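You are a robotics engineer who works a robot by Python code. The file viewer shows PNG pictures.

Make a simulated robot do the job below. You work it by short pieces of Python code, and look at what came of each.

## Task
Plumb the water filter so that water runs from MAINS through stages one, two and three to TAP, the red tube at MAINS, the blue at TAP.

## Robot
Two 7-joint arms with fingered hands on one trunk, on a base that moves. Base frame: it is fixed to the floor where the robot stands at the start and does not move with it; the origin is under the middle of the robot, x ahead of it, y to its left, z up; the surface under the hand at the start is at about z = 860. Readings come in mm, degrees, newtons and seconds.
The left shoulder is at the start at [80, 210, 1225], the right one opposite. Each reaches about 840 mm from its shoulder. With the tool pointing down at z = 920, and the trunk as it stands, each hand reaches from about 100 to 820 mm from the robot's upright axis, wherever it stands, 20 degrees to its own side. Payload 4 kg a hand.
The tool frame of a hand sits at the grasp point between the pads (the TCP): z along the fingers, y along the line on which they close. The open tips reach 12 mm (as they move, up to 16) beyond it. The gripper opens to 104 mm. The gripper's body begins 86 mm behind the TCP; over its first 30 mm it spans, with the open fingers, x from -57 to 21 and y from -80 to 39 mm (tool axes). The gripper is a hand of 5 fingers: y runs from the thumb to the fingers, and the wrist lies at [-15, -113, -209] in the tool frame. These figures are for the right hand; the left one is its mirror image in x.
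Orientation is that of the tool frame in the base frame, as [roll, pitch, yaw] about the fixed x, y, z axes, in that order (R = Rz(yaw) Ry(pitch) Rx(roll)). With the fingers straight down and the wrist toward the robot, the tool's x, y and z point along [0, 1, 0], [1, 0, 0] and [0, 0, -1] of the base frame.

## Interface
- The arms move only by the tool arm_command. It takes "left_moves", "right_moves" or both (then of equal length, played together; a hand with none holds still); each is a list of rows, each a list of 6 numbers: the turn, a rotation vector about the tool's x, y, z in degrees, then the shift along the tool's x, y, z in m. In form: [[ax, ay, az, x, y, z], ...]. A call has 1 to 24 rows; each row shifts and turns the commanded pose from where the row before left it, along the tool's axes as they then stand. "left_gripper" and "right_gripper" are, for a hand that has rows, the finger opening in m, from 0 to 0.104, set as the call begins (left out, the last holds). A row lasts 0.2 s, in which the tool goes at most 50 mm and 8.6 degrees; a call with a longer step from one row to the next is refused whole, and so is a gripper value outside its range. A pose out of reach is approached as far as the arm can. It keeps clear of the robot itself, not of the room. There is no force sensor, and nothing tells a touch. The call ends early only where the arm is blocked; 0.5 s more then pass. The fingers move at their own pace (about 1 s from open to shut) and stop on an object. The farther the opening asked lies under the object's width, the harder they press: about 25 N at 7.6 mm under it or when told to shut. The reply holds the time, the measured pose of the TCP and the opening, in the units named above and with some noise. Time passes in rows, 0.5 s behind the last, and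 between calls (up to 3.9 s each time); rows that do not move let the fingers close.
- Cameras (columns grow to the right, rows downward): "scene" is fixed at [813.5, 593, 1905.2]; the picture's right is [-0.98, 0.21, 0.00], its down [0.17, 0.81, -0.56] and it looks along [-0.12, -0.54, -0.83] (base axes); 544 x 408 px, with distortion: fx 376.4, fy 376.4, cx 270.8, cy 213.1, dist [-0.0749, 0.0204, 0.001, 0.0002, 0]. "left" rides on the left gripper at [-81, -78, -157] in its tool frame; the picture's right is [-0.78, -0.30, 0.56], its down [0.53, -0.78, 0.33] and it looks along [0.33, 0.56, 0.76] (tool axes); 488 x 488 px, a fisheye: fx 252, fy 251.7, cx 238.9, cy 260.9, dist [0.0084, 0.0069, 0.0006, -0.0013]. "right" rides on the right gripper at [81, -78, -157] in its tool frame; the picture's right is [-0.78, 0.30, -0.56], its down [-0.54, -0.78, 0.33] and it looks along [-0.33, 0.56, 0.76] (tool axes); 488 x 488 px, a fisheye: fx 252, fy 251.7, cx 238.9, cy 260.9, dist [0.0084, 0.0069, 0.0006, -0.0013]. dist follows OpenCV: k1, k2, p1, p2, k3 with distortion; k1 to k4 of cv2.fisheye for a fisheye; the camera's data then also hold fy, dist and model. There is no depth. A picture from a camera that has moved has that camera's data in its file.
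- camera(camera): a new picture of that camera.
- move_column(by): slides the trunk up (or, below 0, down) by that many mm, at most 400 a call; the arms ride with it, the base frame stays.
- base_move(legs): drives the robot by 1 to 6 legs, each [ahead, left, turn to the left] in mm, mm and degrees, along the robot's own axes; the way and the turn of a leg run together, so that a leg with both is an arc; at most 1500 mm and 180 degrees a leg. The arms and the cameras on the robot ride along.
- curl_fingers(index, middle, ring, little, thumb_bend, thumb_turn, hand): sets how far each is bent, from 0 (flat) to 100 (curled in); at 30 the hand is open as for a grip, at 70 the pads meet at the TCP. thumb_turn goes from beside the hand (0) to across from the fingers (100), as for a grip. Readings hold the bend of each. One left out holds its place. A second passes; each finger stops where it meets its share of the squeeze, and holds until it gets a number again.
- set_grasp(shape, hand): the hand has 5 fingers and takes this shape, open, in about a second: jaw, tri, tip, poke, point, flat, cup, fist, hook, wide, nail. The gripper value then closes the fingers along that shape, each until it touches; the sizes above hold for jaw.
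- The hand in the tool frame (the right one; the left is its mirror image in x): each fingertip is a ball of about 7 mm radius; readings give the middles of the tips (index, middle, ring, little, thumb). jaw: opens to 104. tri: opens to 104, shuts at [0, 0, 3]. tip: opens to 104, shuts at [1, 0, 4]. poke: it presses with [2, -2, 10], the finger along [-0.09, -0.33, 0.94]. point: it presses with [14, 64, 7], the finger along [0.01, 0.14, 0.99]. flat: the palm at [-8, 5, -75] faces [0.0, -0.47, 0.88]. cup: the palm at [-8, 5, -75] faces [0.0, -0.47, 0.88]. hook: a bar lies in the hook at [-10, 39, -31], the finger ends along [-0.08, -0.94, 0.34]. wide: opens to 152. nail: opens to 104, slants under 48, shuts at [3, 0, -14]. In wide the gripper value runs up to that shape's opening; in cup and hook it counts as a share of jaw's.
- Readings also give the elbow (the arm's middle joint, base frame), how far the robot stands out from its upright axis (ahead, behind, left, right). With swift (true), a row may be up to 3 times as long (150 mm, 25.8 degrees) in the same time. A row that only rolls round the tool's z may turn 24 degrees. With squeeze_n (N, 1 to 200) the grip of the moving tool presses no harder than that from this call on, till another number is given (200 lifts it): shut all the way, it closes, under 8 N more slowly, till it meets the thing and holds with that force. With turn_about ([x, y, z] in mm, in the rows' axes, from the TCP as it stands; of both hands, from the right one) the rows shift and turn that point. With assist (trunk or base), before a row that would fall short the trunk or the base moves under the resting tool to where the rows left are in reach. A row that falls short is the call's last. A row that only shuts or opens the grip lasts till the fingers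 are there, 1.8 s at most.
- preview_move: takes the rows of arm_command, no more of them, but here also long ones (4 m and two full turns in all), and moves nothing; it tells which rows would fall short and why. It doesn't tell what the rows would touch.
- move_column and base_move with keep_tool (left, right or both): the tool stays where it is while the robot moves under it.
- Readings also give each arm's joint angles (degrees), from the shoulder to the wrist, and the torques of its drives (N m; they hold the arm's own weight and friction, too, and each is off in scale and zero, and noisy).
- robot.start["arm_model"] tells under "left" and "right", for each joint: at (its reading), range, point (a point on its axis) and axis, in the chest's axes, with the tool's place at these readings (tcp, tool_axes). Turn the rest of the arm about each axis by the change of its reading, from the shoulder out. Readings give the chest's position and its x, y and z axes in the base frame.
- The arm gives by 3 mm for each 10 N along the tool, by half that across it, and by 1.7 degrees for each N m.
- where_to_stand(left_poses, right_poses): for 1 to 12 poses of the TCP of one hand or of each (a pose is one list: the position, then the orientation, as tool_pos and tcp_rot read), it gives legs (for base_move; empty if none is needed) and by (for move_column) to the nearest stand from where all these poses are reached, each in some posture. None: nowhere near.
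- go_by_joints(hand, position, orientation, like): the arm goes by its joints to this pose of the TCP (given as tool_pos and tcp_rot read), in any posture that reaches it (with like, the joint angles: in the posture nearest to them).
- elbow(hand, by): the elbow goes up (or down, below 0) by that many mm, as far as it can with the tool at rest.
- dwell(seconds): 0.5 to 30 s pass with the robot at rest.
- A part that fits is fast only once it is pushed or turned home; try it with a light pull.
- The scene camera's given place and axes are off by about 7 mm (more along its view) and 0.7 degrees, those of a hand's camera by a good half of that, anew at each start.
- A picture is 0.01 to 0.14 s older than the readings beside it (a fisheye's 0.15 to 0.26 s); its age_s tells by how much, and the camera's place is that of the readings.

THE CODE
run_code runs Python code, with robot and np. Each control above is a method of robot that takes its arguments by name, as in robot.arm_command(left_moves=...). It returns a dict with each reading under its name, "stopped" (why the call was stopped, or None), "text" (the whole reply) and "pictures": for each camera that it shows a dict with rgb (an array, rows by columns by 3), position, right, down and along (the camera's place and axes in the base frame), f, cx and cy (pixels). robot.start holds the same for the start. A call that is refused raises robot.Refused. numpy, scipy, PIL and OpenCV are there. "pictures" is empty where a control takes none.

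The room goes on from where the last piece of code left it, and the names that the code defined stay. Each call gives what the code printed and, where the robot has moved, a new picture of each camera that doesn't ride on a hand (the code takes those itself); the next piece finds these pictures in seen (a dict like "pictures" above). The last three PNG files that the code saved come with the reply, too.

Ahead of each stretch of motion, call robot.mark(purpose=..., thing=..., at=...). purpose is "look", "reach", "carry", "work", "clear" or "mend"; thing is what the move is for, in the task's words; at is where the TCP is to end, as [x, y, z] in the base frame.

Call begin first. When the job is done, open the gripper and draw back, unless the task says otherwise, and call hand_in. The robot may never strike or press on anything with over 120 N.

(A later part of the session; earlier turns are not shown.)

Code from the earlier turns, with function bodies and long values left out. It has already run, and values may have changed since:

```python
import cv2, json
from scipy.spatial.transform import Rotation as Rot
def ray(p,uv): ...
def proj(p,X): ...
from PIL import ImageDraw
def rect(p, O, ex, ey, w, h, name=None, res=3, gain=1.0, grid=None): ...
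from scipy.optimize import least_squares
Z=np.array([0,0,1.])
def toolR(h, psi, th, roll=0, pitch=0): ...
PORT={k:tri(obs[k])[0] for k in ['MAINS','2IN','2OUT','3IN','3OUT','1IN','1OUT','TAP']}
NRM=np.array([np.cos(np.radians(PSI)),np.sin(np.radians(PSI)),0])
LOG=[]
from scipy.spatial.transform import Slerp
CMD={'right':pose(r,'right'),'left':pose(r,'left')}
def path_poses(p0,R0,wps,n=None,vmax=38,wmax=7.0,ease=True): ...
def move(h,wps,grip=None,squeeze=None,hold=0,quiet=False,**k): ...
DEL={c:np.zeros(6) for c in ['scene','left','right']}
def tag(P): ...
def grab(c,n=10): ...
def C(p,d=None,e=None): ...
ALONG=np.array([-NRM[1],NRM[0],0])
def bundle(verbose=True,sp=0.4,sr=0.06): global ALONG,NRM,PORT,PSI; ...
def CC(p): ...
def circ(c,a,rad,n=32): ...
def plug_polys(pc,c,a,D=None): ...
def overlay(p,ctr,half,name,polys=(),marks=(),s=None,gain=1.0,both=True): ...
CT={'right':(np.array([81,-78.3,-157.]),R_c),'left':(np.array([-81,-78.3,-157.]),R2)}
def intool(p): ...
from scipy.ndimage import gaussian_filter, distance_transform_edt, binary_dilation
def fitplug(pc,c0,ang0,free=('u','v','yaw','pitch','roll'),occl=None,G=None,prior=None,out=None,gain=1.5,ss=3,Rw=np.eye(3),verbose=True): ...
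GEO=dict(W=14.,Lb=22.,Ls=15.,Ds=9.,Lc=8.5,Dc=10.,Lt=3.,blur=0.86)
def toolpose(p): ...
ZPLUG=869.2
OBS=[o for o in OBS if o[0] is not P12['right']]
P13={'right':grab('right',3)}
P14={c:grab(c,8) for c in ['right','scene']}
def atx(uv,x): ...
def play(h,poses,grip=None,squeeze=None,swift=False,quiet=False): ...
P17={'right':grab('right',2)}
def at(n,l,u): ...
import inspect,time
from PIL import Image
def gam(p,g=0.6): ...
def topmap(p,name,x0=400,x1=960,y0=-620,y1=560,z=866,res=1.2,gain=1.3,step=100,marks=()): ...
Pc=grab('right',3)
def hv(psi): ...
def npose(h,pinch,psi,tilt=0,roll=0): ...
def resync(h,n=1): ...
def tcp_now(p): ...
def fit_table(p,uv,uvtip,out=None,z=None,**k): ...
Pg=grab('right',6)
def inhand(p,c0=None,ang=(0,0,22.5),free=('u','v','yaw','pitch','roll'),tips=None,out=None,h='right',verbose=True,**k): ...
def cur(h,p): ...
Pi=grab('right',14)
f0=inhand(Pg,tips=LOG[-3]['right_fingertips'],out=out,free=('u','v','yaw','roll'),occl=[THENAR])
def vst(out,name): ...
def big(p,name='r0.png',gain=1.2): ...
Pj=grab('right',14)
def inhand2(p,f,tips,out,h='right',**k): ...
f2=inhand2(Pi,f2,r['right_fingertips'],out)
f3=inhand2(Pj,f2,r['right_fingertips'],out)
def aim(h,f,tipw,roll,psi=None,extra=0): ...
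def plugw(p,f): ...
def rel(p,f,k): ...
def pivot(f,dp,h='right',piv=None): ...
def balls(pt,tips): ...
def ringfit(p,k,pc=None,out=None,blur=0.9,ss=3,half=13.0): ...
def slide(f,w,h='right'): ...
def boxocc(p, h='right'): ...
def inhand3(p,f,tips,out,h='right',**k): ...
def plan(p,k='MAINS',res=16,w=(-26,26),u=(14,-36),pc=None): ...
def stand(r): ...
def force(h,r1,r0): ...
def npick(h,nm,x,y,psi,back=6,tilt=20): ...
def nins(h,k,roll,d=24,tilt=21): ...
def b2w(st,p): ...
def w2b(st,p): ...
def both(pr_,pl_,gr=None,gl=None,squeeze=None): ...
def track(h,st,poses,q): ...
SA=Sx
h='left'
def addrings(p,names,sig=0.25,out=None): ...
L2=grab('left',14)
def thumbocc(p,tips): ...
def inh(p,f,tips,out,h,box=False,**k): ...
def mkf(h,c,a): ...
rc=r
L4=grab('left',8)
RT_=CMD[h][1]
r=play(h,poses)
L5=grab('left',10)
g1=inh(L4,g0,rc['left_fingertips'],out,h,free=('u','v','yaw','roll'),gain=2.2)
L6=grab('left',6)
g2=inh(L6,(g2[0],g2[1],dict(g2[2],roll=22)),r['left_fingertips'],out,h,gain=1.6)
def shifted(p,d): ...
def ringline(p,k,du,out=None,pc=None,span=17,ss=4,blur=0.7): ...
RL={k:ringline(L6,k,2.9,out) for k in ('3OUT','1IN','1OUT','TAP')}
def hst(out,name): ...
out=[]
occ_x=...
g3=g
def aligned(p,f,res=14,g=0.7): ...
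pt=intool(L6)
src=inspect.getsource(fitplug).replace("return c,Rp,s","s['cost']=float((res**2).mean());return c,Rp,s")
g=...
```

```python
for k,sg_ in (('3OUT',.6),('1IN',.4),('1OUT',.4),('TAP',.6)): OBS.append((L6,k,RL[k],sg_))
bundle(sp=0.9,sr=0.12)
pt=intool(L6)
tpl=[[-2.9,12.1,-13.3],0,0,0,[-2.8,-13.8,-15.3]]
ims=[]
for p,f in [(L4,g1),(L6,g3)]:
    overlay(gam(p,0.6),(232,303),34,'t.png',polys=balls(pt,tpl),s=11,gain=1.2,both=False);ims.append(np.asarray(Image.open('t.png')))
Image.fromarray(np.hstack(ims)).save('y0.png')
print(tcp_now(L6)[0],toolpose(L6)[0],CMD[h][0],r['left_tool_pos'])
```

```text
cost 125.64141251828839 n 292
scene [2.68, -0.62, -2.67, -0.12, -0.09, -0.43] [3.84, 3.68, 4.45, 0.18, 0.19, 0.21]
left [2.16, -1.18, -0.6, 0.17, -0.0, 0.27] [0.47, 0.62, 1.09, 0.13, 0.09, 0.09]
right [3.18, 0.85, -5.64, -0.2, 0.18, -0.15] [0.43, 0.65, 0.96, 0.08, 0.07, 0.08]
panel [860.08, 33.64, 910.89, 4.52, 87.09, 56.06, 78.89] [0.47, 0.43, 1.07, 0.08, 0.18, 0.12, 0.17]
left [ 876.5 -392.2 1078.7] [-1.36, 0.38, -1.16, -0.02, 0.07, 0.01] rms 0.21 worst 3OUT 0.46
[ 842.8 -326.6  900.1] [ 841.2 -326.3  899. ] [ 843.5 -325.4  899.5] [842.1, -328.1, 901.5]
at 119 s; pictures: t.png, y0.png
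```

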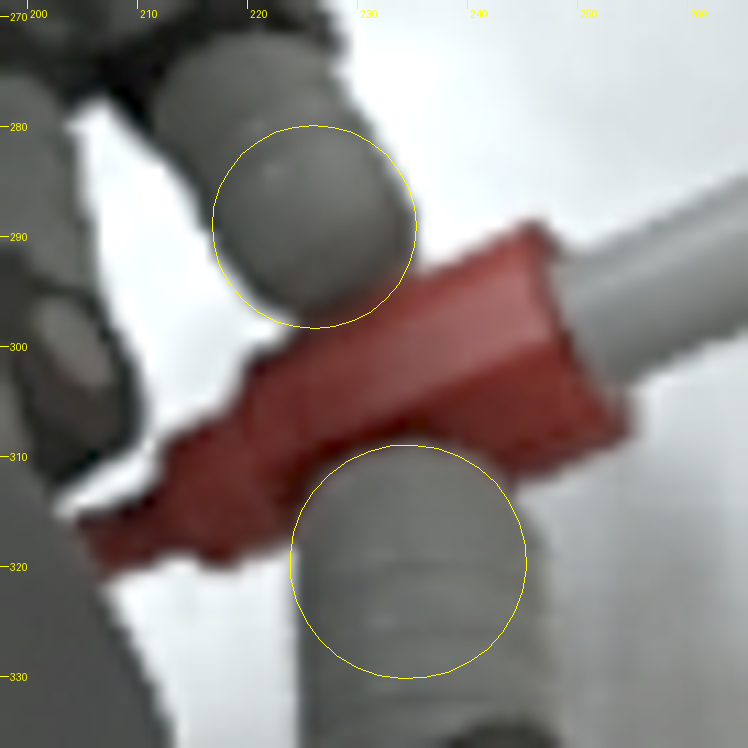

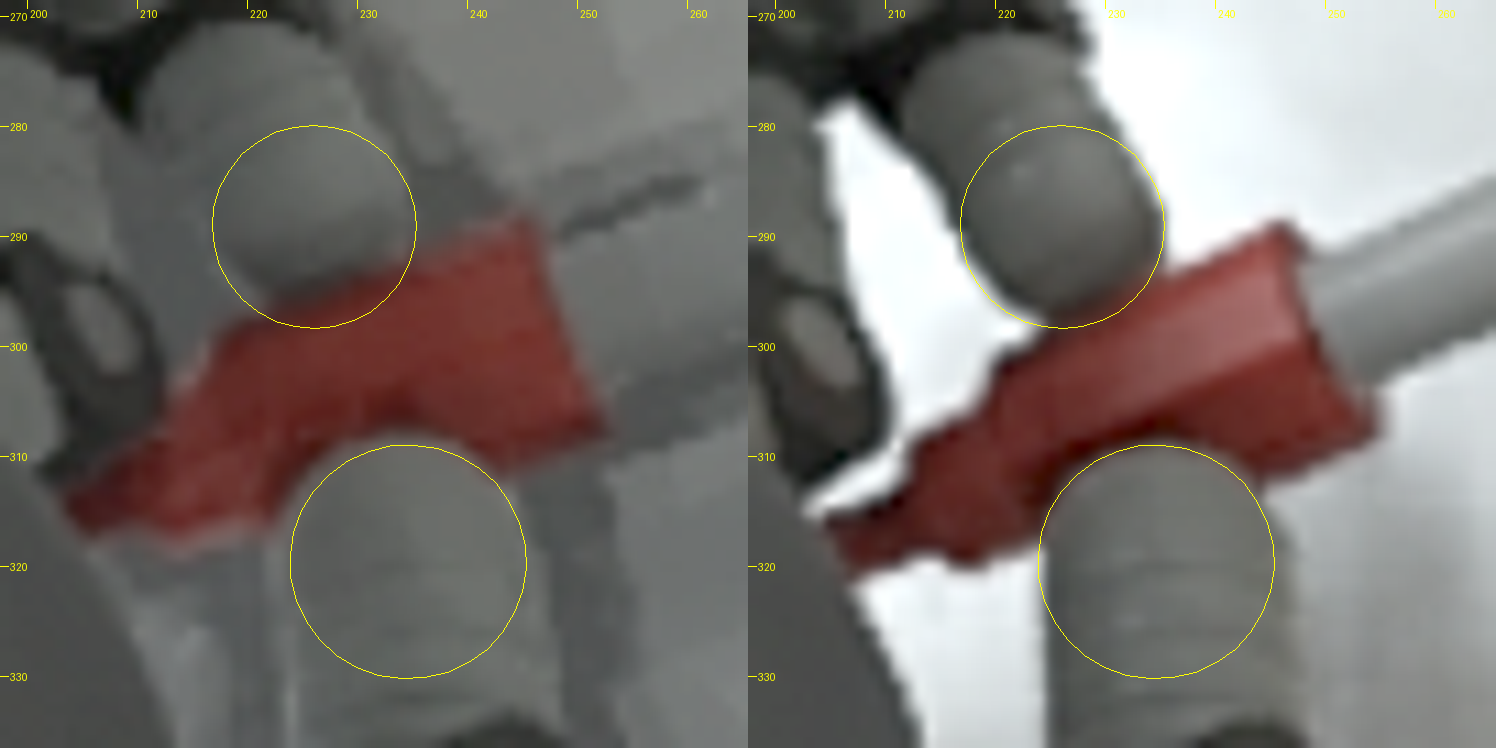

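```python
def atpinch(f,h):
    c,Rp,s=f;x=2.6 if h=='right' else -2.8;return c+Rp[:,0]*(x-c[0])/Rp[0,0]
def tomid(f,h,ym):
    w=min(np.arange(-8,8,.05),key=lambda w:abs(atpinch(slide(f,w,h),h)[1]-ym));return slide(f,w,h),w
def relc(p,f,k):
    t,R=toolpose(p);Bm=np.array([NRM,ALONG,Z]);d=Bm@(t+R@(f[0]+26*f[1][:,0])-PORT[k]);a=Bm@R@f[1][:,0]
    print('  tip rel port (in,left,up)',d.round(2).tolist(),'yaw %.1f pitch %.1f'%(np.degrees(np.arctan2(a[1],a[0])),np.degrees(np.arcsin(a[2]))));return d,a
g1=inh(L4,g1,rc['left_fingertips'],None,h,free=('u','v','yaw','roll'))
# depth of g1 from the table: plug centre at ZPLUG with the TCP at 857.5
o=pt['position'];w=min(np.arange(-5,5,.05),key=lambda w:abs(857.5+(RT_@slide(g1,w,h)[0])[2]-ZPLUG));g1=slide(g1,w,h);print(w,g1[0],atpinch(g1,h))
g3=fitplug(pt,g3[0],(g3[2]['yaw'],g3[2]['pitch'],0),free=('u','v','yaw','pitch'),occl=occ_x+[thumbocc(L6,r['left_fingertips'])],G=dict(GEO,W=14.9,blur=.8),Rw=np.diag([-1,1,-1.]))
print(atpinch(g3,h));relc(L6,g3,'1IN')
g4,w=tomid(g3,h,atpinch(g1,h)[1]);print(w,g4[0],atpinch(g4,h));relc(L6,g4,'1IN');rel(L6,g4,'1IN')
```

```text
fit {'u': (-0.26, 0.09), 'v': (-0.14, 0.07), 'yaw': (-2.77, 0.32), 'roll': (18.11, 1.3)} rms 2.95 it 9 c [ -5.4  -0.6 -10.9]
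0.44999999999998064 [ -5.2  -0.4 -10.6] [ -2.8  -0.3 -11.4]
 fit {'u': (-0.34, 0.03), 'v': (-0.03, 0.02), 'yaw': (-1.04, 0.15), 'pitch': (-13.51, 0.27)} rms 5.27 it 9 c [-6.4 -2.  -9.7]
[ -2.8  -1.9 -10.5]
  tip rel port (in,left,up) [-18.4, -1.0, 1.78] yaw 1.4 pitch 5.3
4.049999999999958 [-4.6 -0.3 -6.4] [-2.8 -0.3 -6.9]
  tip rel port (in,left,up) [-19.02, 0.48, -1.93] yaw 1.4 pitch 5.3
  tip rel port (in,left,up) [-17.46, 0.04, -0.76] yaw 1.4 pitch 5.4
at 119 s; pictures: none, as the robot has not moved
```

```python
g5=slide(g3,1.15,h)
tp_,Rt_=toolpose(L6);CMD[h]=(tp_+Z*0.3,CMD[h][1]);relc(L6,g5,'1IN')
def feed(h,f,k,ds,roll,extra=0,dz=0.2):
    p0,R0=CMD[h];R1=aim(h,f,PORT[k],roll,extra=extra)[1];tipt=f[0]+26*f[1][:,0];t0=p0+R0@tipt
    sl=Slerp([0,1],Rot.from_matrix([R0,R1]));e0=t0-PORT[k]-Z*dz;e0=e0-NRM*(e0@NRM);poses=[]
    for i,d in enumerate(ds):
        u=min(1,(i+1)/2);R=sl(u).as_matrix();poses.append((PORT[k]+Z*dz+d*NRM+(1-u)*e0-R@tipt,R))
    return poses
poses=feed(h,g5,'1IN',(-12,-6,-2,0.5,3,5.5,7.5),1.5,extra=3,dz=0.3)
robot.mark(purpose='work',thing='red tube: feed the plug into 1 IN',at=poses[-1][0].round().tolist())
rfree=r
r=play(h,poses);print(force(h,r,rfree))
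L7=grab('left',8)
overlay(gam(L7,.7),(240,300),48,'y1.png',polys=plug_polys(pt,g5[0],g5[1][:,0]),gain=1.1)
big(L7,'l0.png')
```

```text
tip rel port (in,left,up) [-18.57, -0.58, 0.73] yaw 1.4 pitch 5.3
t 121.4 pos [ 868.1 -324.2  900.2] err [ 1.5 -1.4  0.5] roterr [-0.08, 0.07, 0.28] open 10.1
 tips [-3.2, 12.3, -13.2] [-3.1, -14.0, -15.0] q [-11.1, 67.8, 60.6, 35.9, -92.0, -92.2, 123.4] tq [-0.14, 19.95, -4.56, 2.58, -1.01, -0.06, 0.1]
[-0.4 -1.   2.9]
at 122 s; pictures: scene, y1.png, l0.png
```

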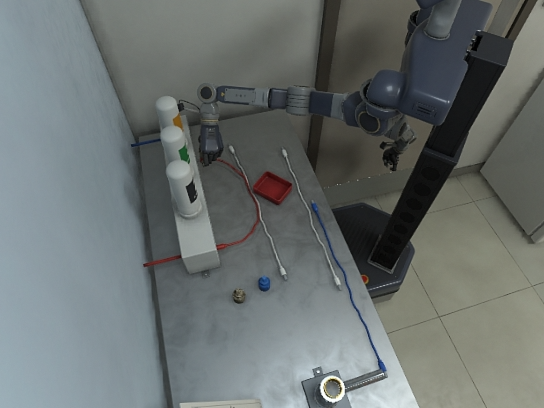

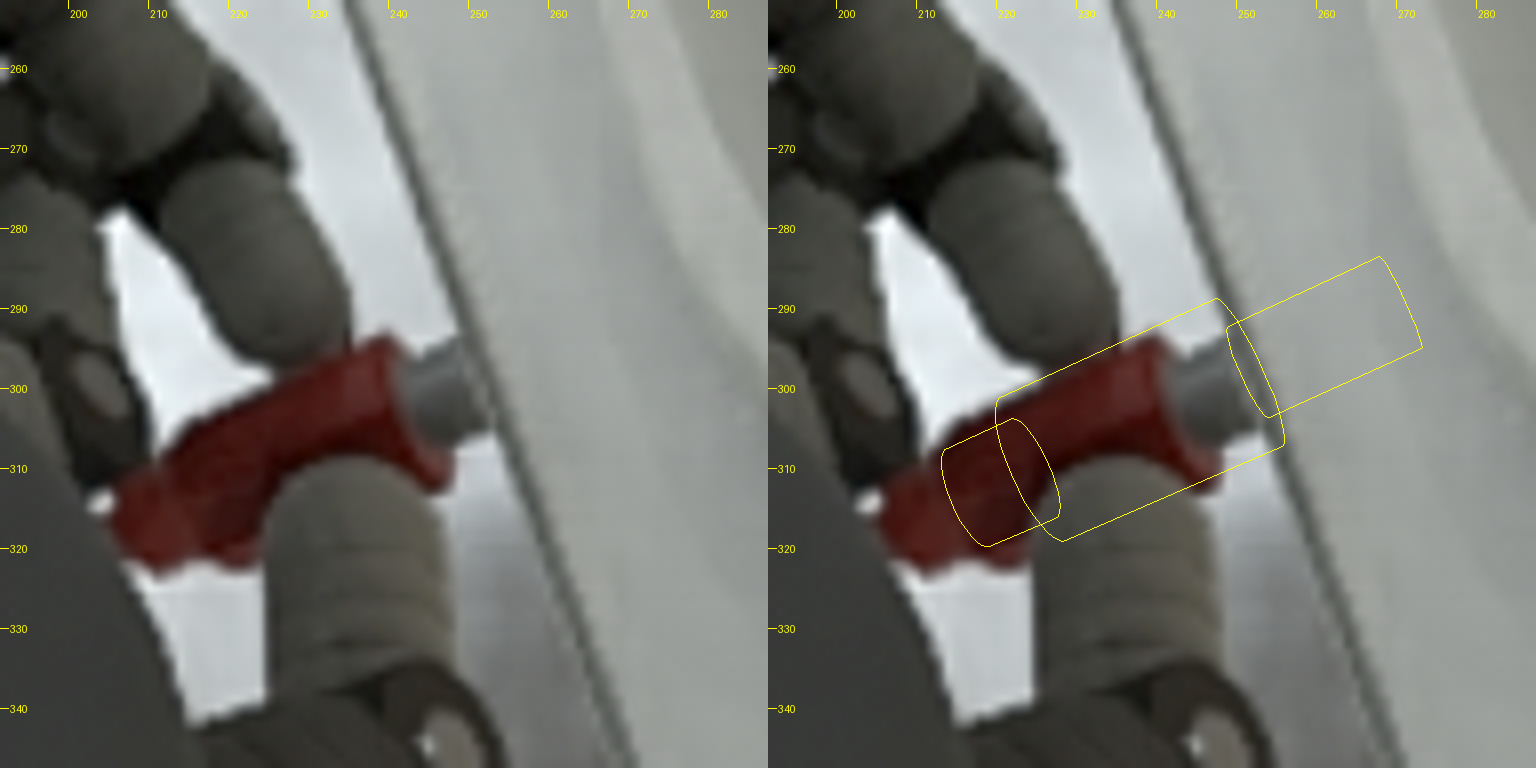

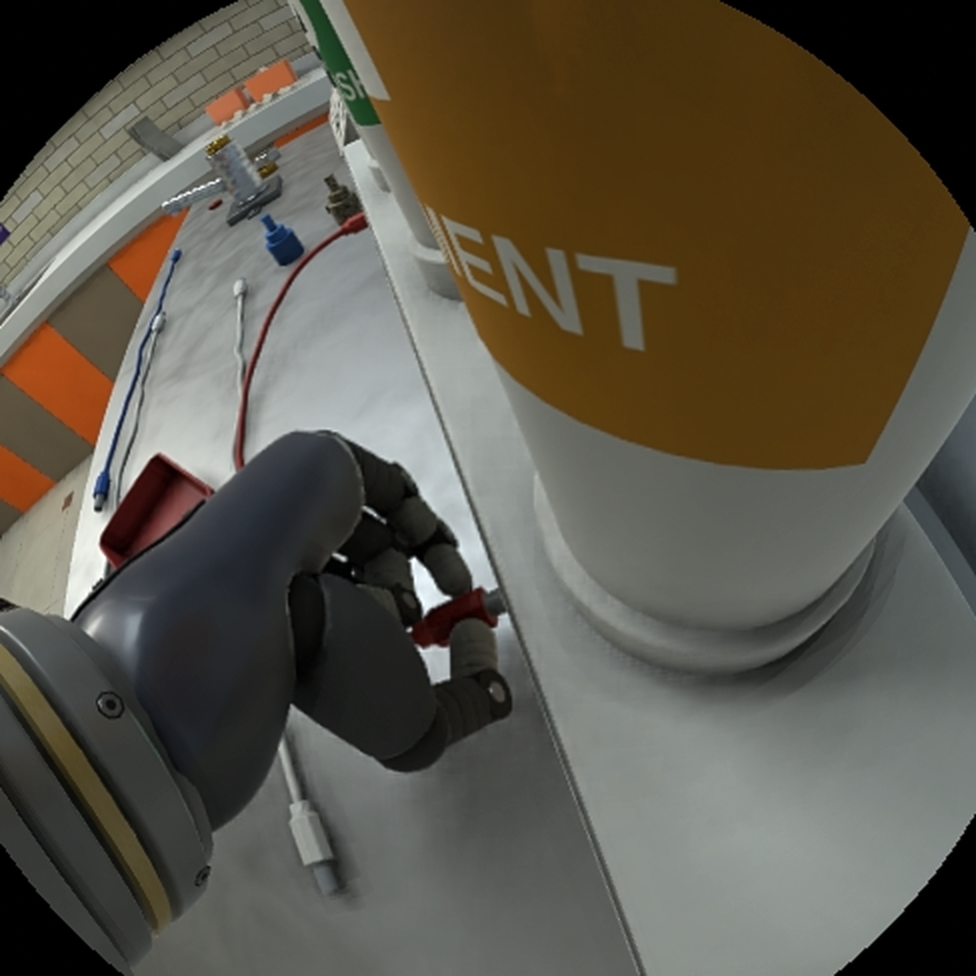

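```python
L8=grab('left',8);print(robot.camera(camera='left')['text'], LOG[-1]['t'])
out=[]
tl=r['left_fingertips'];tho=thumbocc(L6,tl)
GL=dict(GEO,W=14.9,blur=.8);RWL=np.diag([-1,1,-1.])
def fitL(p,g,free=('u','v','yaw','pitch'),box=False,**k):
    return fitplug(intool(p),g[0],(g[2]['yaw'],g[2]['pitch'],g[2]['roll']),free=free,occl=occ_x+[tho]+([boxocc(p)] if box else []),G=GL,Rw=RWL,gain=1.4,**k)
a5=fitL(L5,g5,free=('u','v','yaw'));a6=fitL(L6,g5,free=('u','v','yaw'))
for a_ in (a5,a6): print(proj(pt,a_[0]+26*a_[1][:,0]).round(2).tolist(),proj(pt,a_[0]).round(2).tolist())
g=pivot(g5,10,'left');g=(g[0]-6.3*g[1][:,0],g[1],dict(g[2],yaw=-5))
occ_x=[[(200,270),(236,270),(235,293),(226,299),(214,304),(209,311),(200,311)]]
g7=fitL(L7,g,box=True,out=out,free=('u','v','yaw','pitch','roll'));g8=fitL(L8,g7,box=True,out=out,free=('u','v','yaw','pitch','roll'))
for p,g in ((L7,g7),(L8,g8)): print(atpinch(g,h));rel(p,g,'1IN')
vst(out,'y0.png');hst([aligned(L6,g5),aligned(L7,g7),aligned(L8,g8),aligned(Pg,f0)],'y1.png')
```

```text
taken 121.4
 fit {'u': (0.11, 0.03), 'v': (-0.05, 0.02), 'yaw': (-1.17, 0.1)} rms 5.36 it 5 c [-6.  -1.5 -8.7]
 fit {'u': (0.11, 0.03), 'v': (-0.03, 0.02), 'yaw': (-1.1, 0.1)} rms 5.41 it 5 c [-6.  -1.5 -8.7]
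[270.71, 289.24] [238.16, 304.03]
[270.7, 289.22] [238.17, 304.05]
 fit {'u': (-0.09, 0.04), 'v': (0.63, 0.03), 'yaw': (-4.41, 0.18), 'pitch': (-7.19, 0.37), 'roll': (-8.46, 1.02)} rms 8.18 it 9 c [  0.4  -2.  -10. ]
 fit {'u': (0.1, 0.04), 'v': (0.02, 0.03), 'yaw': (-3.55, 0.22), 'pitch': (-9.01, 0.45), 'roll': (-8.33, 1.1)} rms 8.49 it 9 c [ 0.3 -2.  -9.9]
[-2.8 -2.2 -9.5]
  tip rel port (in,left,up) [0.88, -2.14, 4.08] yaw -3.0 pitch 9.3
[-2.8 -2.2 -9.4]
  tip rel port (in,left,up) [1.11, -1.79, 3.26] yaw -2.1 pitch 7.5
at 122 s; pictures: y0.png, y1.png
```

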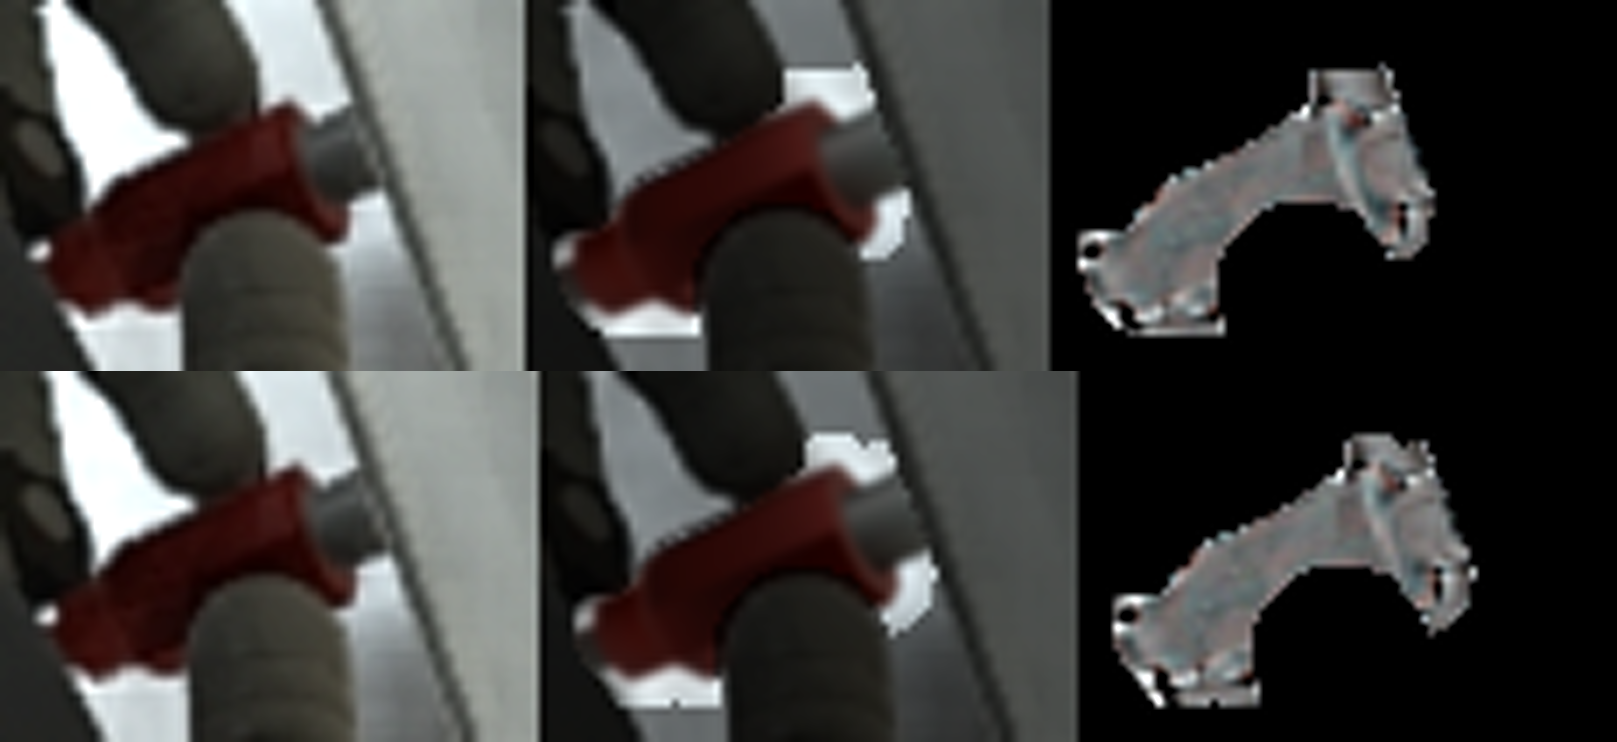

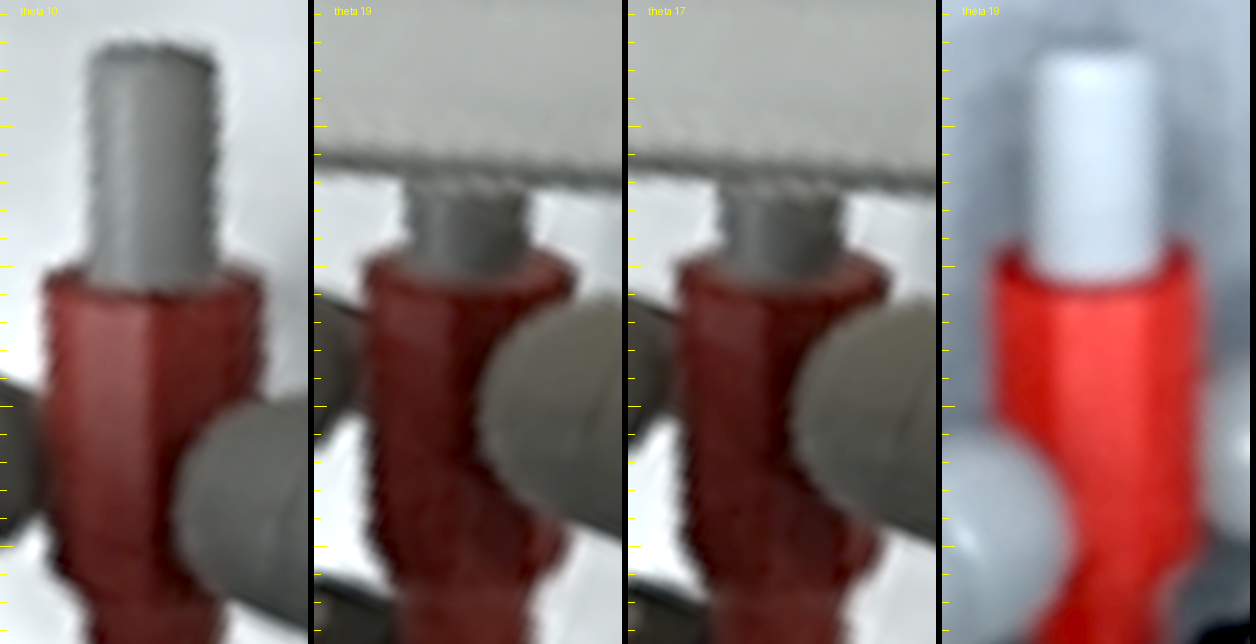

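```python
Bm=np.array([NRM,ALONG,Z])
def canfit(obs):
    # silhouette points -> centre (u,v from 1IN) and radius
    def res(x):
        o_=[]
        for p,uv in obs:
            pc=CC(p);o=(Bm@(pc['position']-PORT['1IN']))[:2];d=(Bm@ray(pc,np.array(uv,float)).ravel())[:2];d/=np.linalg.norm(d)
            w=x[:2]-o;o_.append(abs(d[0]*w[1]-d[1]*w[0])-x[2])
        return o_
    s=least_squares(res,[50,-28,30]);print(s.x,np.round(s.fun,2));return s.x
cf=canfit([(L6,(345,150)),(L6,(345,60)),(L6,(487,250)),(L7,(235,160)),(L7,(205,70)),(L7,(452,255)),(L2,(96,110)),(L2,(157,75)),(L2,(110,130)),(L2,(172,100))])
def camclear(h,p,R,show=True):
    t,Rc=CT[h];t=t+Rc@DEL[h][:3];cen=t-Rc[:,2]*14
    g=np.linspace(-13,13,5);pts=np.array([cen+Rc@np.array([a,b,c]) for a in g for b in g for c in g]+[t])
    W=(p+pts@R.T-PORT['1IN'])@Bm.T
    d=min(np.hypot(W[:,0]-cf[0],W[:,1]-cf[1]-s).min() for s in (0,134.95,269.9))-cf[2]
    if show: print('camera (in,left,up of 1IN)',W[-1].round(0),'clear %.1f'%d)
    return d
camclear(h,*CMD[h]);camclear(h,CMD[h][0]+8*NRM,CMD[h][1])
```

```text
[ 47.7 -29.1  29.7] [ 0.5  0.6  1.6  0.1 -1.6  3.7  0.  -3.3  0.1 -1.7]
camera (in,left,up of 1IN) [ 15. -72. 165.] clear 9.9
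camera (in,left,up of 1IN) [ 23. -72. 165.] clear 7.4
at 122 s; pictures: none, as the robot has not moved
```

```python
p0,R0=CMD[h]
steps=[(1.2,0.6,-2.0),(1.8,1.1,-4.0),(2.8,1.0,-3.0),(4.0,0.9,-0.8),(5.2,0.8,1.4)]
r=play(h,[(p0+Bm.T@np.array(s),R0) for s in steps]);print(force(h,r,rfree))
L9=grab('left',8)
out=[]
g9=fitL(L9,g7,box=True,out=out,free=('u','v','yaw','pitch','roll'));print(atpinch(g9,h));rel(L9,g9,'1IN')
overlay(gam(L9,.7),(240,300),48,'y1.png',polys=plug_polys(pt,g7[0],g7[1][:,0]),gain=1.1)
hst([aligned(L7,g7),aligned(L9,g9)],'y0.png')
```

```text
t 123.1 pos [ 871.9 -324.7  901.8] err [ 0.2 -3.1  0.7] roterr [-0.18, 0.06, 0.25] open 8.6
 tips [-3.7, 9.1, -13.5] [-3.6, -11.4, -16.5] q [-10.4, 69.1, 62.3, 34.5, -94.0, -91.6, 123.7] tq [-0.05, 18.3, -4.4, 2.51, -0.97, -0.16, 0.11]
[-0.4 -0.1  1.1]
 fit {'u': (-2.47, 0.15), 'v': (2.58, 0.1), 'yaw': (-7.02, 0.6), 'pitch': (6.26, 0.92), 'roll': (-50.19, 1.09)} rms 15.56 it 9 c [  2.9  -4.5 -10. ]
[ -2.8  -5.2 -10.7]
  tip rel port (in,left,up) [2.53, -3.91, 10.11] yaw -5.7 pitch 22.7
at 123 s; pictures: scene, y1.png, y0.png
```

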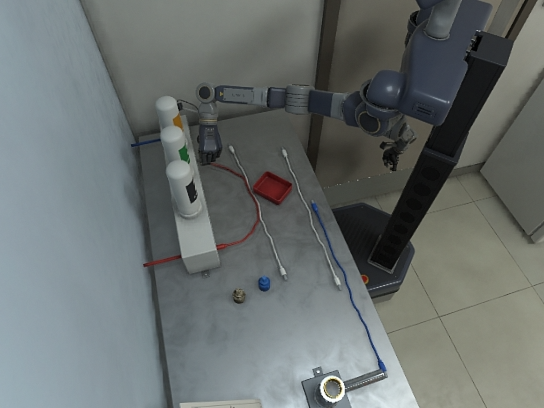

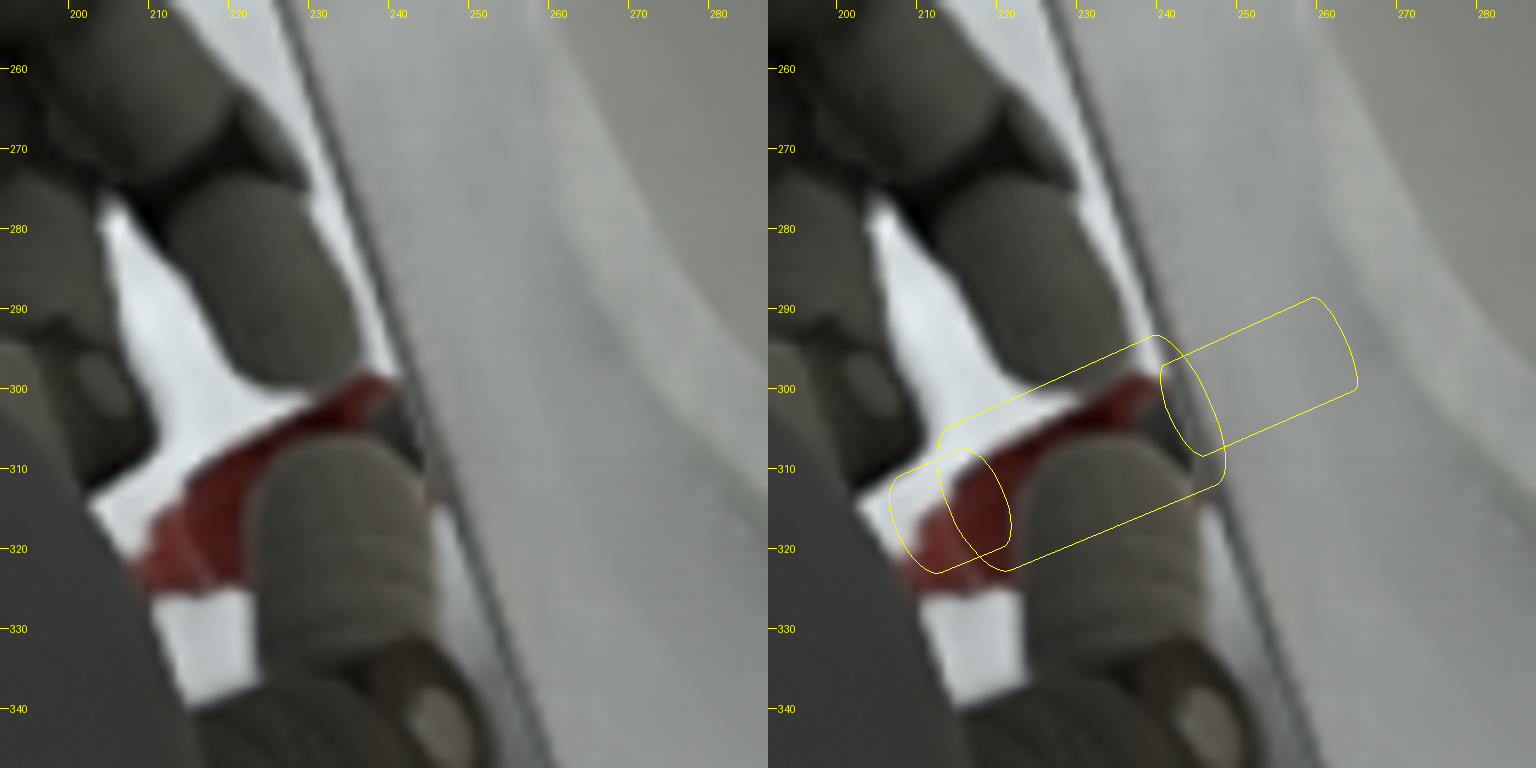

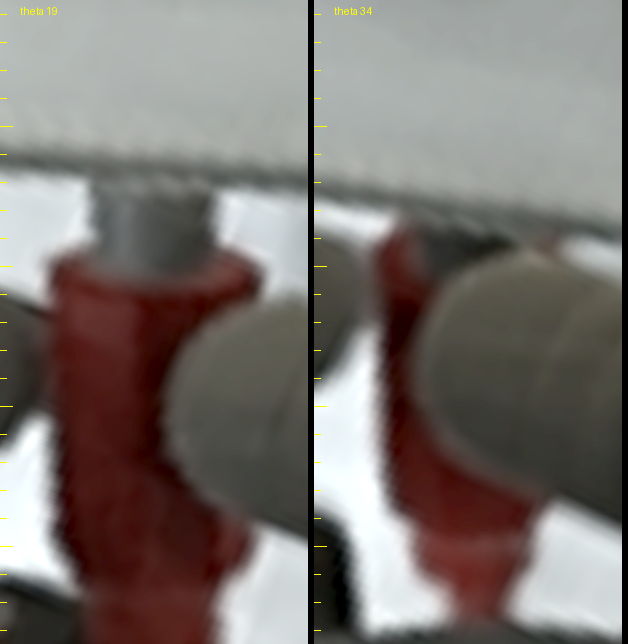

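```python
for k in ['P8','P9','P9b','P10','P11','P12','P13','P13b','P14','P17','P18','P19']:
    v=globals()[k]
    v=v['right'] if 'right' in v and isinstance(v['right'],dict) else v
    print(k,tcp_now(v)[0].round(1))
pt=intool(Pc);ims=[]
for p,tp_ in [(Pc,[[0.3,14.0,4.2],0,0,0,[0.8,-14.5,2.8]]),(P17['right'],[[1.4,11.5,4.4],0,0,0,[0,-13.3,3.5]]),(P13['right'],[[0.7,13,3.9],0,0,0,[0.3,-14.4,2.6]]),(P14['right'],[[1.1,11.6,2.3],0,0,0,[0.5,-12.2,1.3]])]:
    overlay(gam(p,0.6),(226,303),36,'t.png',polys=balls(pt,tp_),s=10,gain=1.15,both=False);ims.append(np.asarray(Image.open('t.png')))
Image.fromarray(np.vstack([np.hstack(ims[:2]),np.hstack(ims[2:])])).save('y0.png')
import os;os.remove('t.png')
```

```text
P8 [813.9 -22.8 875.5]
P9 [817.9 -21.5 870.8]
P9b [817.9 -21.5 870.8]
P10 [829.5 -58.1 911.8]
P11 [816.7 -26.9 873.8]
P12 [817.4 -25.5 872.5]
P13 [828.6 -57.9 912.2]
P13b [828.5 -57.9 912.2]
P14 [828.5 -57.8 912.2]
P17 [826.5 -23.5 872.3]
P18 [829.6 -59.5 872.7]
P19 [829.6 -59.5 872.7]
at 123 s; pictures: y0.png
```

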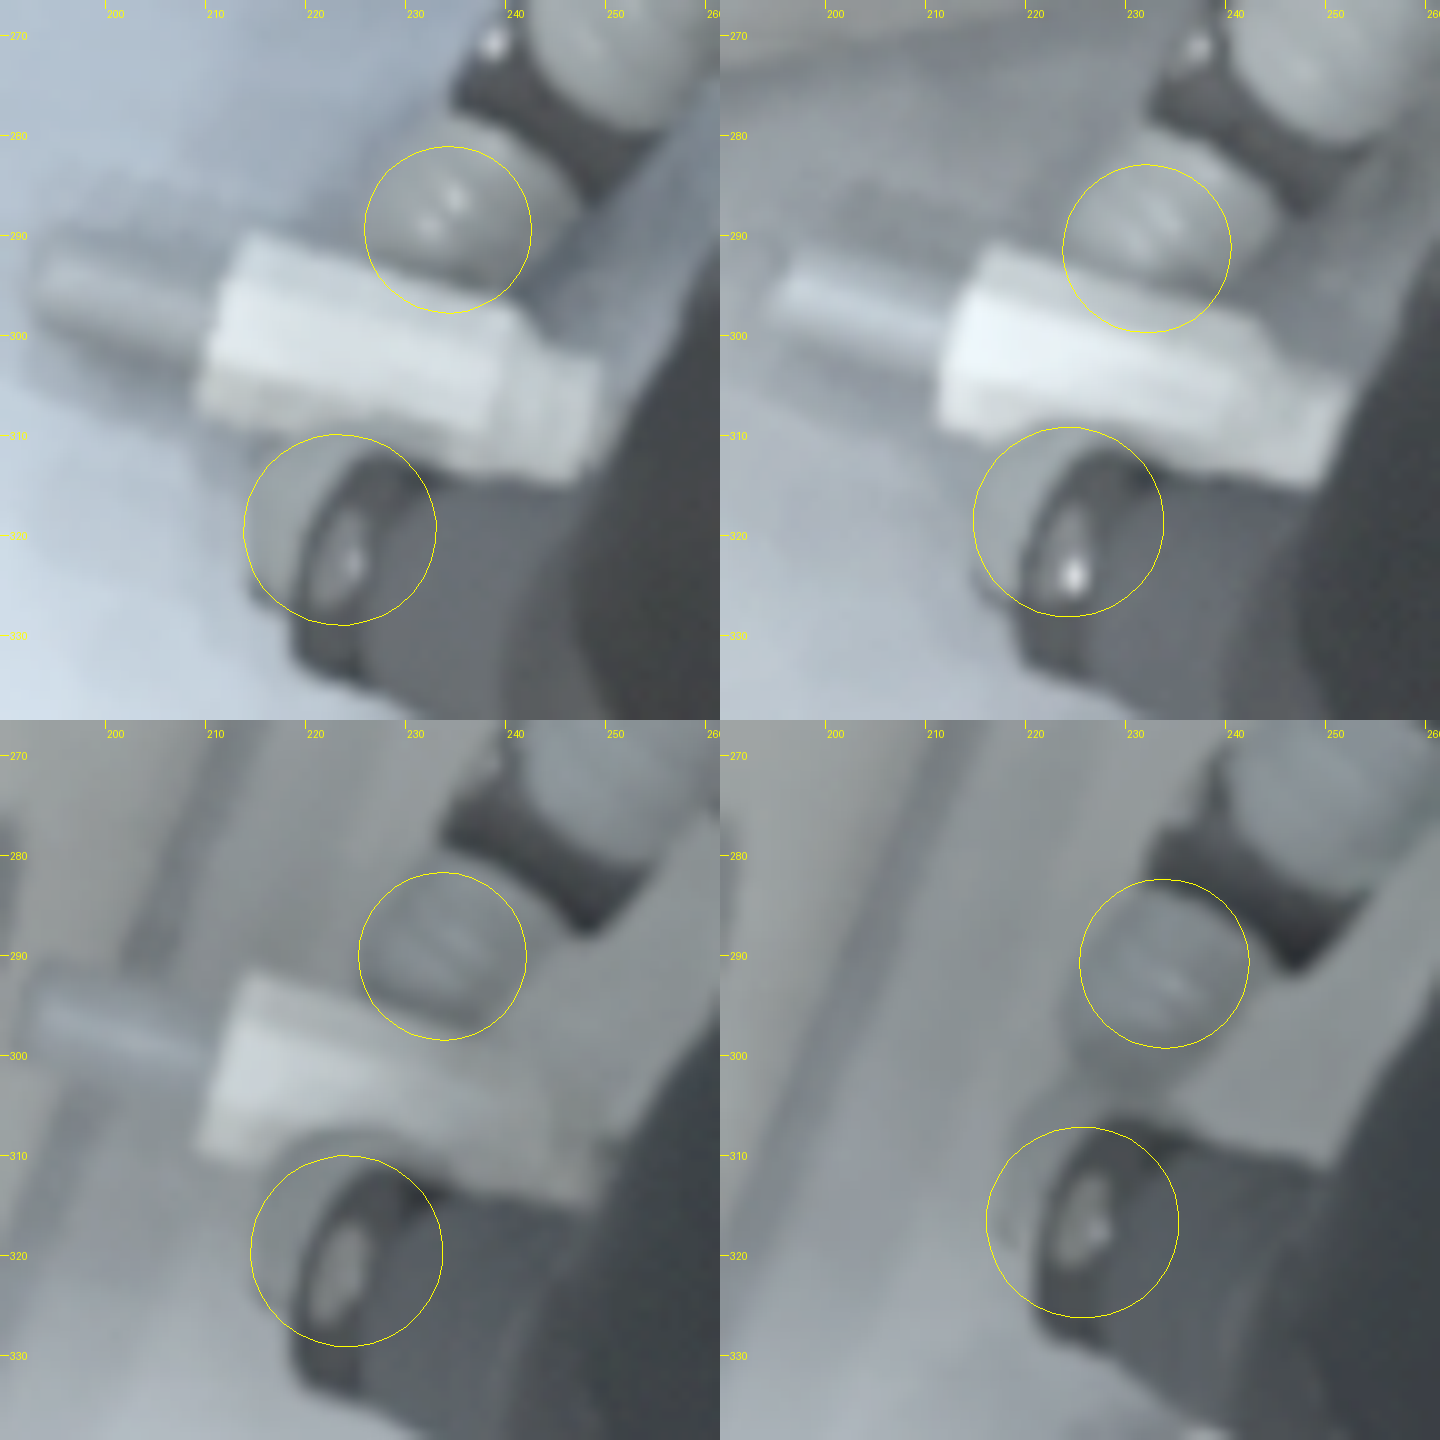

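```python
p0,R0=CMD[h]
robot.mark(purpose='mend',thing='red tube: lay the slipping plug down',at=[815,-362,866])
r=play(h,[(p0-14*NRM-Z*2,R0),(np.array([832,-334,882.]),toolR(h,-2,18,1)),(np.array([818,-352,869.]),toolR(h,-10,19)),(np.array([815,-360,866.]),toolR(h,-17,19))])
print(r['left_opening'])
p0,R0=CMD[h]
hov=(np.array([790,-380,935.]),toolR(h,-48,30))
r=play(h,[(p0+Z*3,R0)]+path_poses(p0+Z*3,R0,[(p0+np.array([-4,0,25]),toolR(h,-22,21)),hov],vmax=25,wmax=7.8,ease=False),grip=30)
r=robot.set_grasp(shape='tip',hand='left');LOG.append(r)
L10=grab('left',12);big(L10,'l0.png',1.4)
```

```text
t 124.8 pos [ 816.1 -361.   866.9] err [ 1.1 -1.   0.9] roterr [-0.12, -0.07, -0.23] open 0.0
 tips [-3.9, 4.4, -14.0] [-1.3, -7.2, -15.2] q [-31.8, 54.2, 64.3, 60.4, -86.3, -78.5, 104.9] tq [0.05, 15.1, -5.51, 3.59, -0.92, 0.48, 0.0]
0.0
t 126.5 pos [ 790.2 -383.   937.4] err [ 0.2 -3.   2.4] roterr [0.04, -0.2, -0.2] open 29.4
 tips [-2.2, 22.4, -13.7] [-2.1, -22.7, -14.9] q [-48.2, 44.6, 67.9, 93.4, -60.4, -64.5, 66.8] tq [0.15, 11.46, -5.97, 3.49, -0.33, 1.54, -0.03]
at 127 s; pictures: scene, l0.png
```

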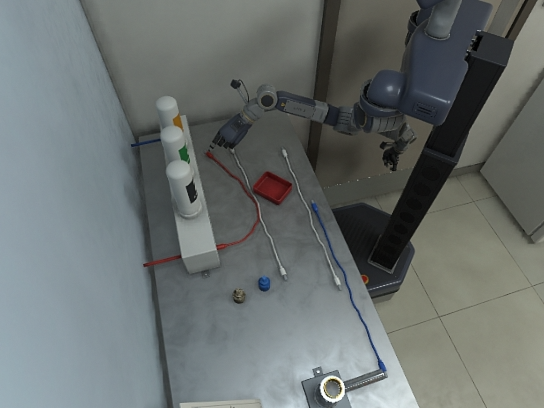

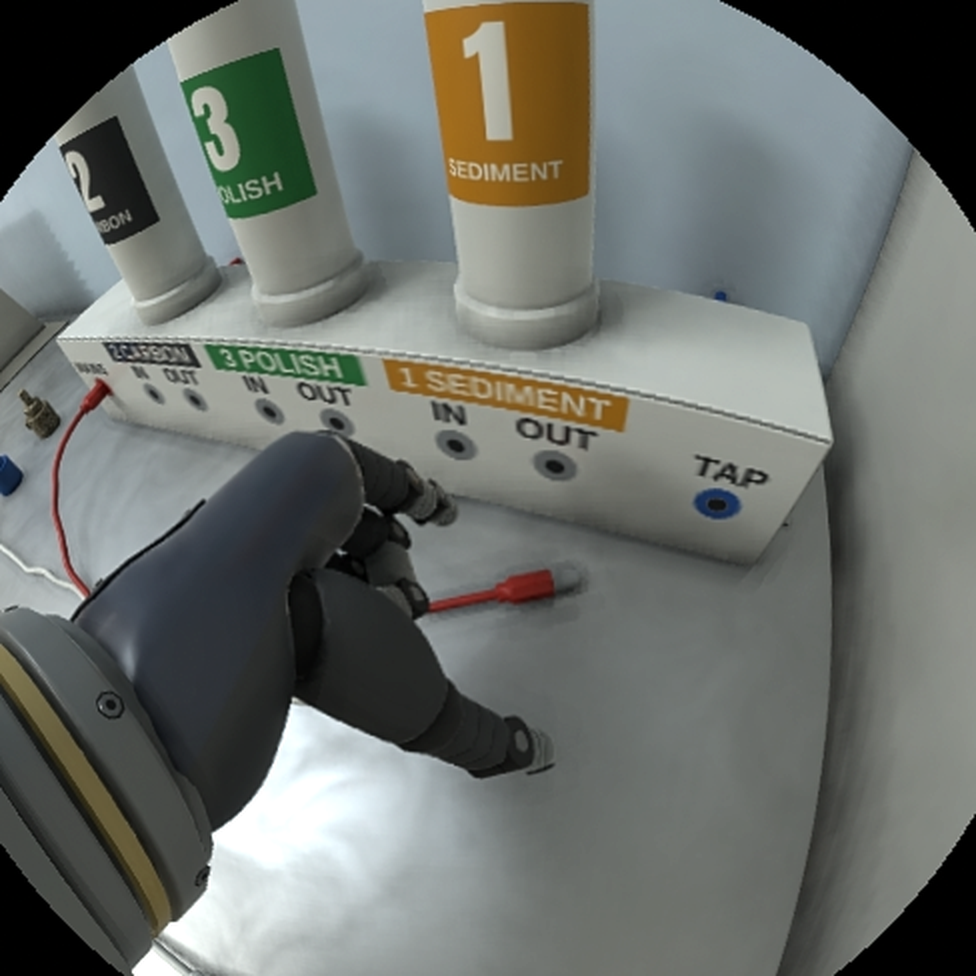

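```python
out=[]
addrings(L10,['2IN','2OUT','3IN','1IN','1OUT','TAP'],out=None);bundle(sp=0.9,sr=0.12)
Bm=np.array([NRM,ALONG,Z])
cR,yR=fit_table(L10,(264,293.5),(290,287),out);print(cR,yR,Bm@(cR-PORT['1IN']),toolpose(L10)[0],tcp_now(L10)[0])
vst(out,'y0.png')
Sx=grab('scene',10)
topmap(SA,'t1.png',x0=520,x1=920,y0=-560,y1=100,res=1.6);topmap(Sx,'t2.png',x0=520,x1=920,y0=-560,y1=100,res=1.6)
Image.fromarray(np.vstack([np.asarray(Image.open('t1.png')),np.asarray(Image.open('t2.png'))])).save('y1.png');os.remove('t1.png');os.remove('t2.png')
```

```text
ring 2IN px [-1.32, 0.0] mm (in,left,up) [-1.41, 1.33, 1.23] view [0.37, 0.81, -0.45]
 ring 2OUT px [-1.49, -0.06] mm (in,left,up) [-1.32, 1.51, 1.21] view [0.41, 0.76, -0.5]
 ring 3IN px [-1.49, 0.12] mm (in,left,up) [-1.2, 1.49, 0.7] view [0.48, 0.66, -0.58]
 ring 1IN px [-1.26, 0.32] mm (in,left,up) [-0.75, 1.22, -0.06] view [0.6, 0.34, -0.72]
 ring 1OUT px [-1.13, 0.42] mm (in,left,up) [-0.63, 1.06, -0.32] view [0.63, 0.15, -0.76]
 ring TAP px [-0.58, 0.55] mm (in,left,up) [-0.48, 0.46, -0.51] view [0.63, -0.18, -0.76]
cost 129.33869594280023 n 304
scene [2.63, -0.61, -2.36, -0.12, -0.09, -0.42] [3.83, 3.68, 4.44, 0.18, 0.19, 0.21]
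left [2.04, -1.21, -0.08, 0.15, 0.05, 0.28] [0.45, 0.61, 1.04, 0.12, 0.08, 0.08]
right [3.16, 0.93, -5.56, -0.21, 0.19, -0.14] [0.43, 0.64, 0.95, 0.08, 0.07, 0.07]
panel [860.0, 33.63, 910.81, 4.51, 87.07, 56.03, 78.87] [0.46, 0.42, 1.05, 0.08, 0.17, 0.12, 0.16]
left [ 725.2 -427.5 1112.5] [0.97, -0.2, -0.51, -0.09, -0.04, -0.03] rms 0.05 worst 2OUT 0.1
 fit {'u': (1.62, 0.11), 'v': (-0.62, 0.06), 'yaw': (-55.51, 0.3)} rms 3.01 it 9 c [ 842.2 -383.9  869.6]
[ 842.5 -383.9  869.2] -55.5143582434871 [-50.3 -58.  -41.6] [ 790.8 -381.8  935.8] [ 789.7 -381.3  936.3]
at 127 s; pictures: y0.png, y1.png
```

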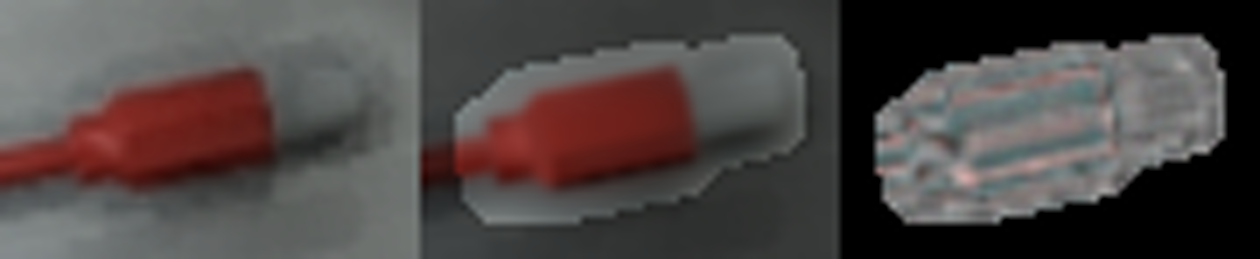

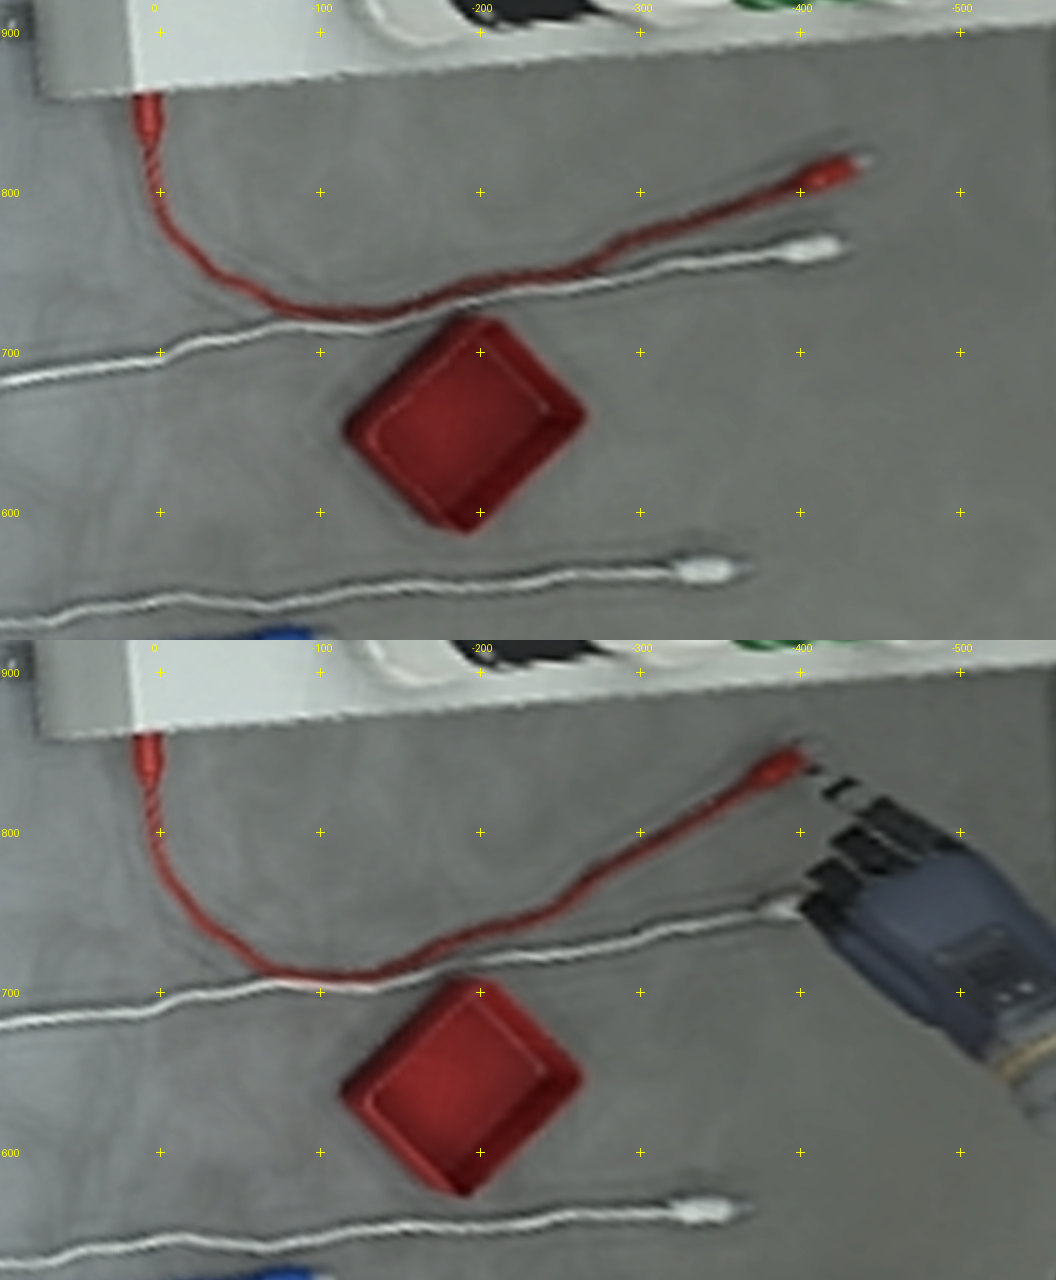

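```python
TIPM={'right':np.array([0.8,-0.6,3.4]),'left':np.array([-0.8,-0.6,3.4])}
def tpose(h,pinch,psi,tilt=32,roll=0):
    R=toolR(h,psi,tilt,roll);return np.array(pinch,float)-R@TIPM[h],R
CMD[h]=(toolpose(L10)[0],CMD[h][1])
pg,Rg=tpose(h,cR-6*hv(yR)+Z*0.6,yR);print(pg)
robot.mark(purpose='reach',thing='red tube, right plug',at=pg.round().tolist())
r=move(h,[(pg+np.array([-22,-2,44]),toolR(h,yR+3,31)),(pg+np.array([-2,0,18]),Rg),(pg+Z*5,Rg),(pg-Z*0.8,Rg)],grip=24,vmax=15,ease=False)
L11=grab('left',10);tl=r['left_fingertips'];print(tcp_now(L11)[0])
overlay(gam(L11,.7),(243,305),45,'y1.png',polys=balls(intool(L11),tl)+plug_polys(C(L11),cR,hv(yR)),gain=1.3)
```

```text
[ 838.1 -376.5  872.3]
t 129.1 pos [ 836.7 -378.   871.7] err [-1.4 -1.5  0.2] roterr [0.03, 0.13, -0.24] open 27.3
 tips [-1.4, 17.9, 3.9] [-1.4, -19.9, 2.7] q [-39.0, 39.6, 70.2, 83.5, -46.0, -50.6, 58.0] elbow [378.6, -299.4, 988.8] chest [169.7, -216.0, 1224.0]
[ 837.5 -375.3  872.7]
at 129 s; pictures: scene, y1.png
```

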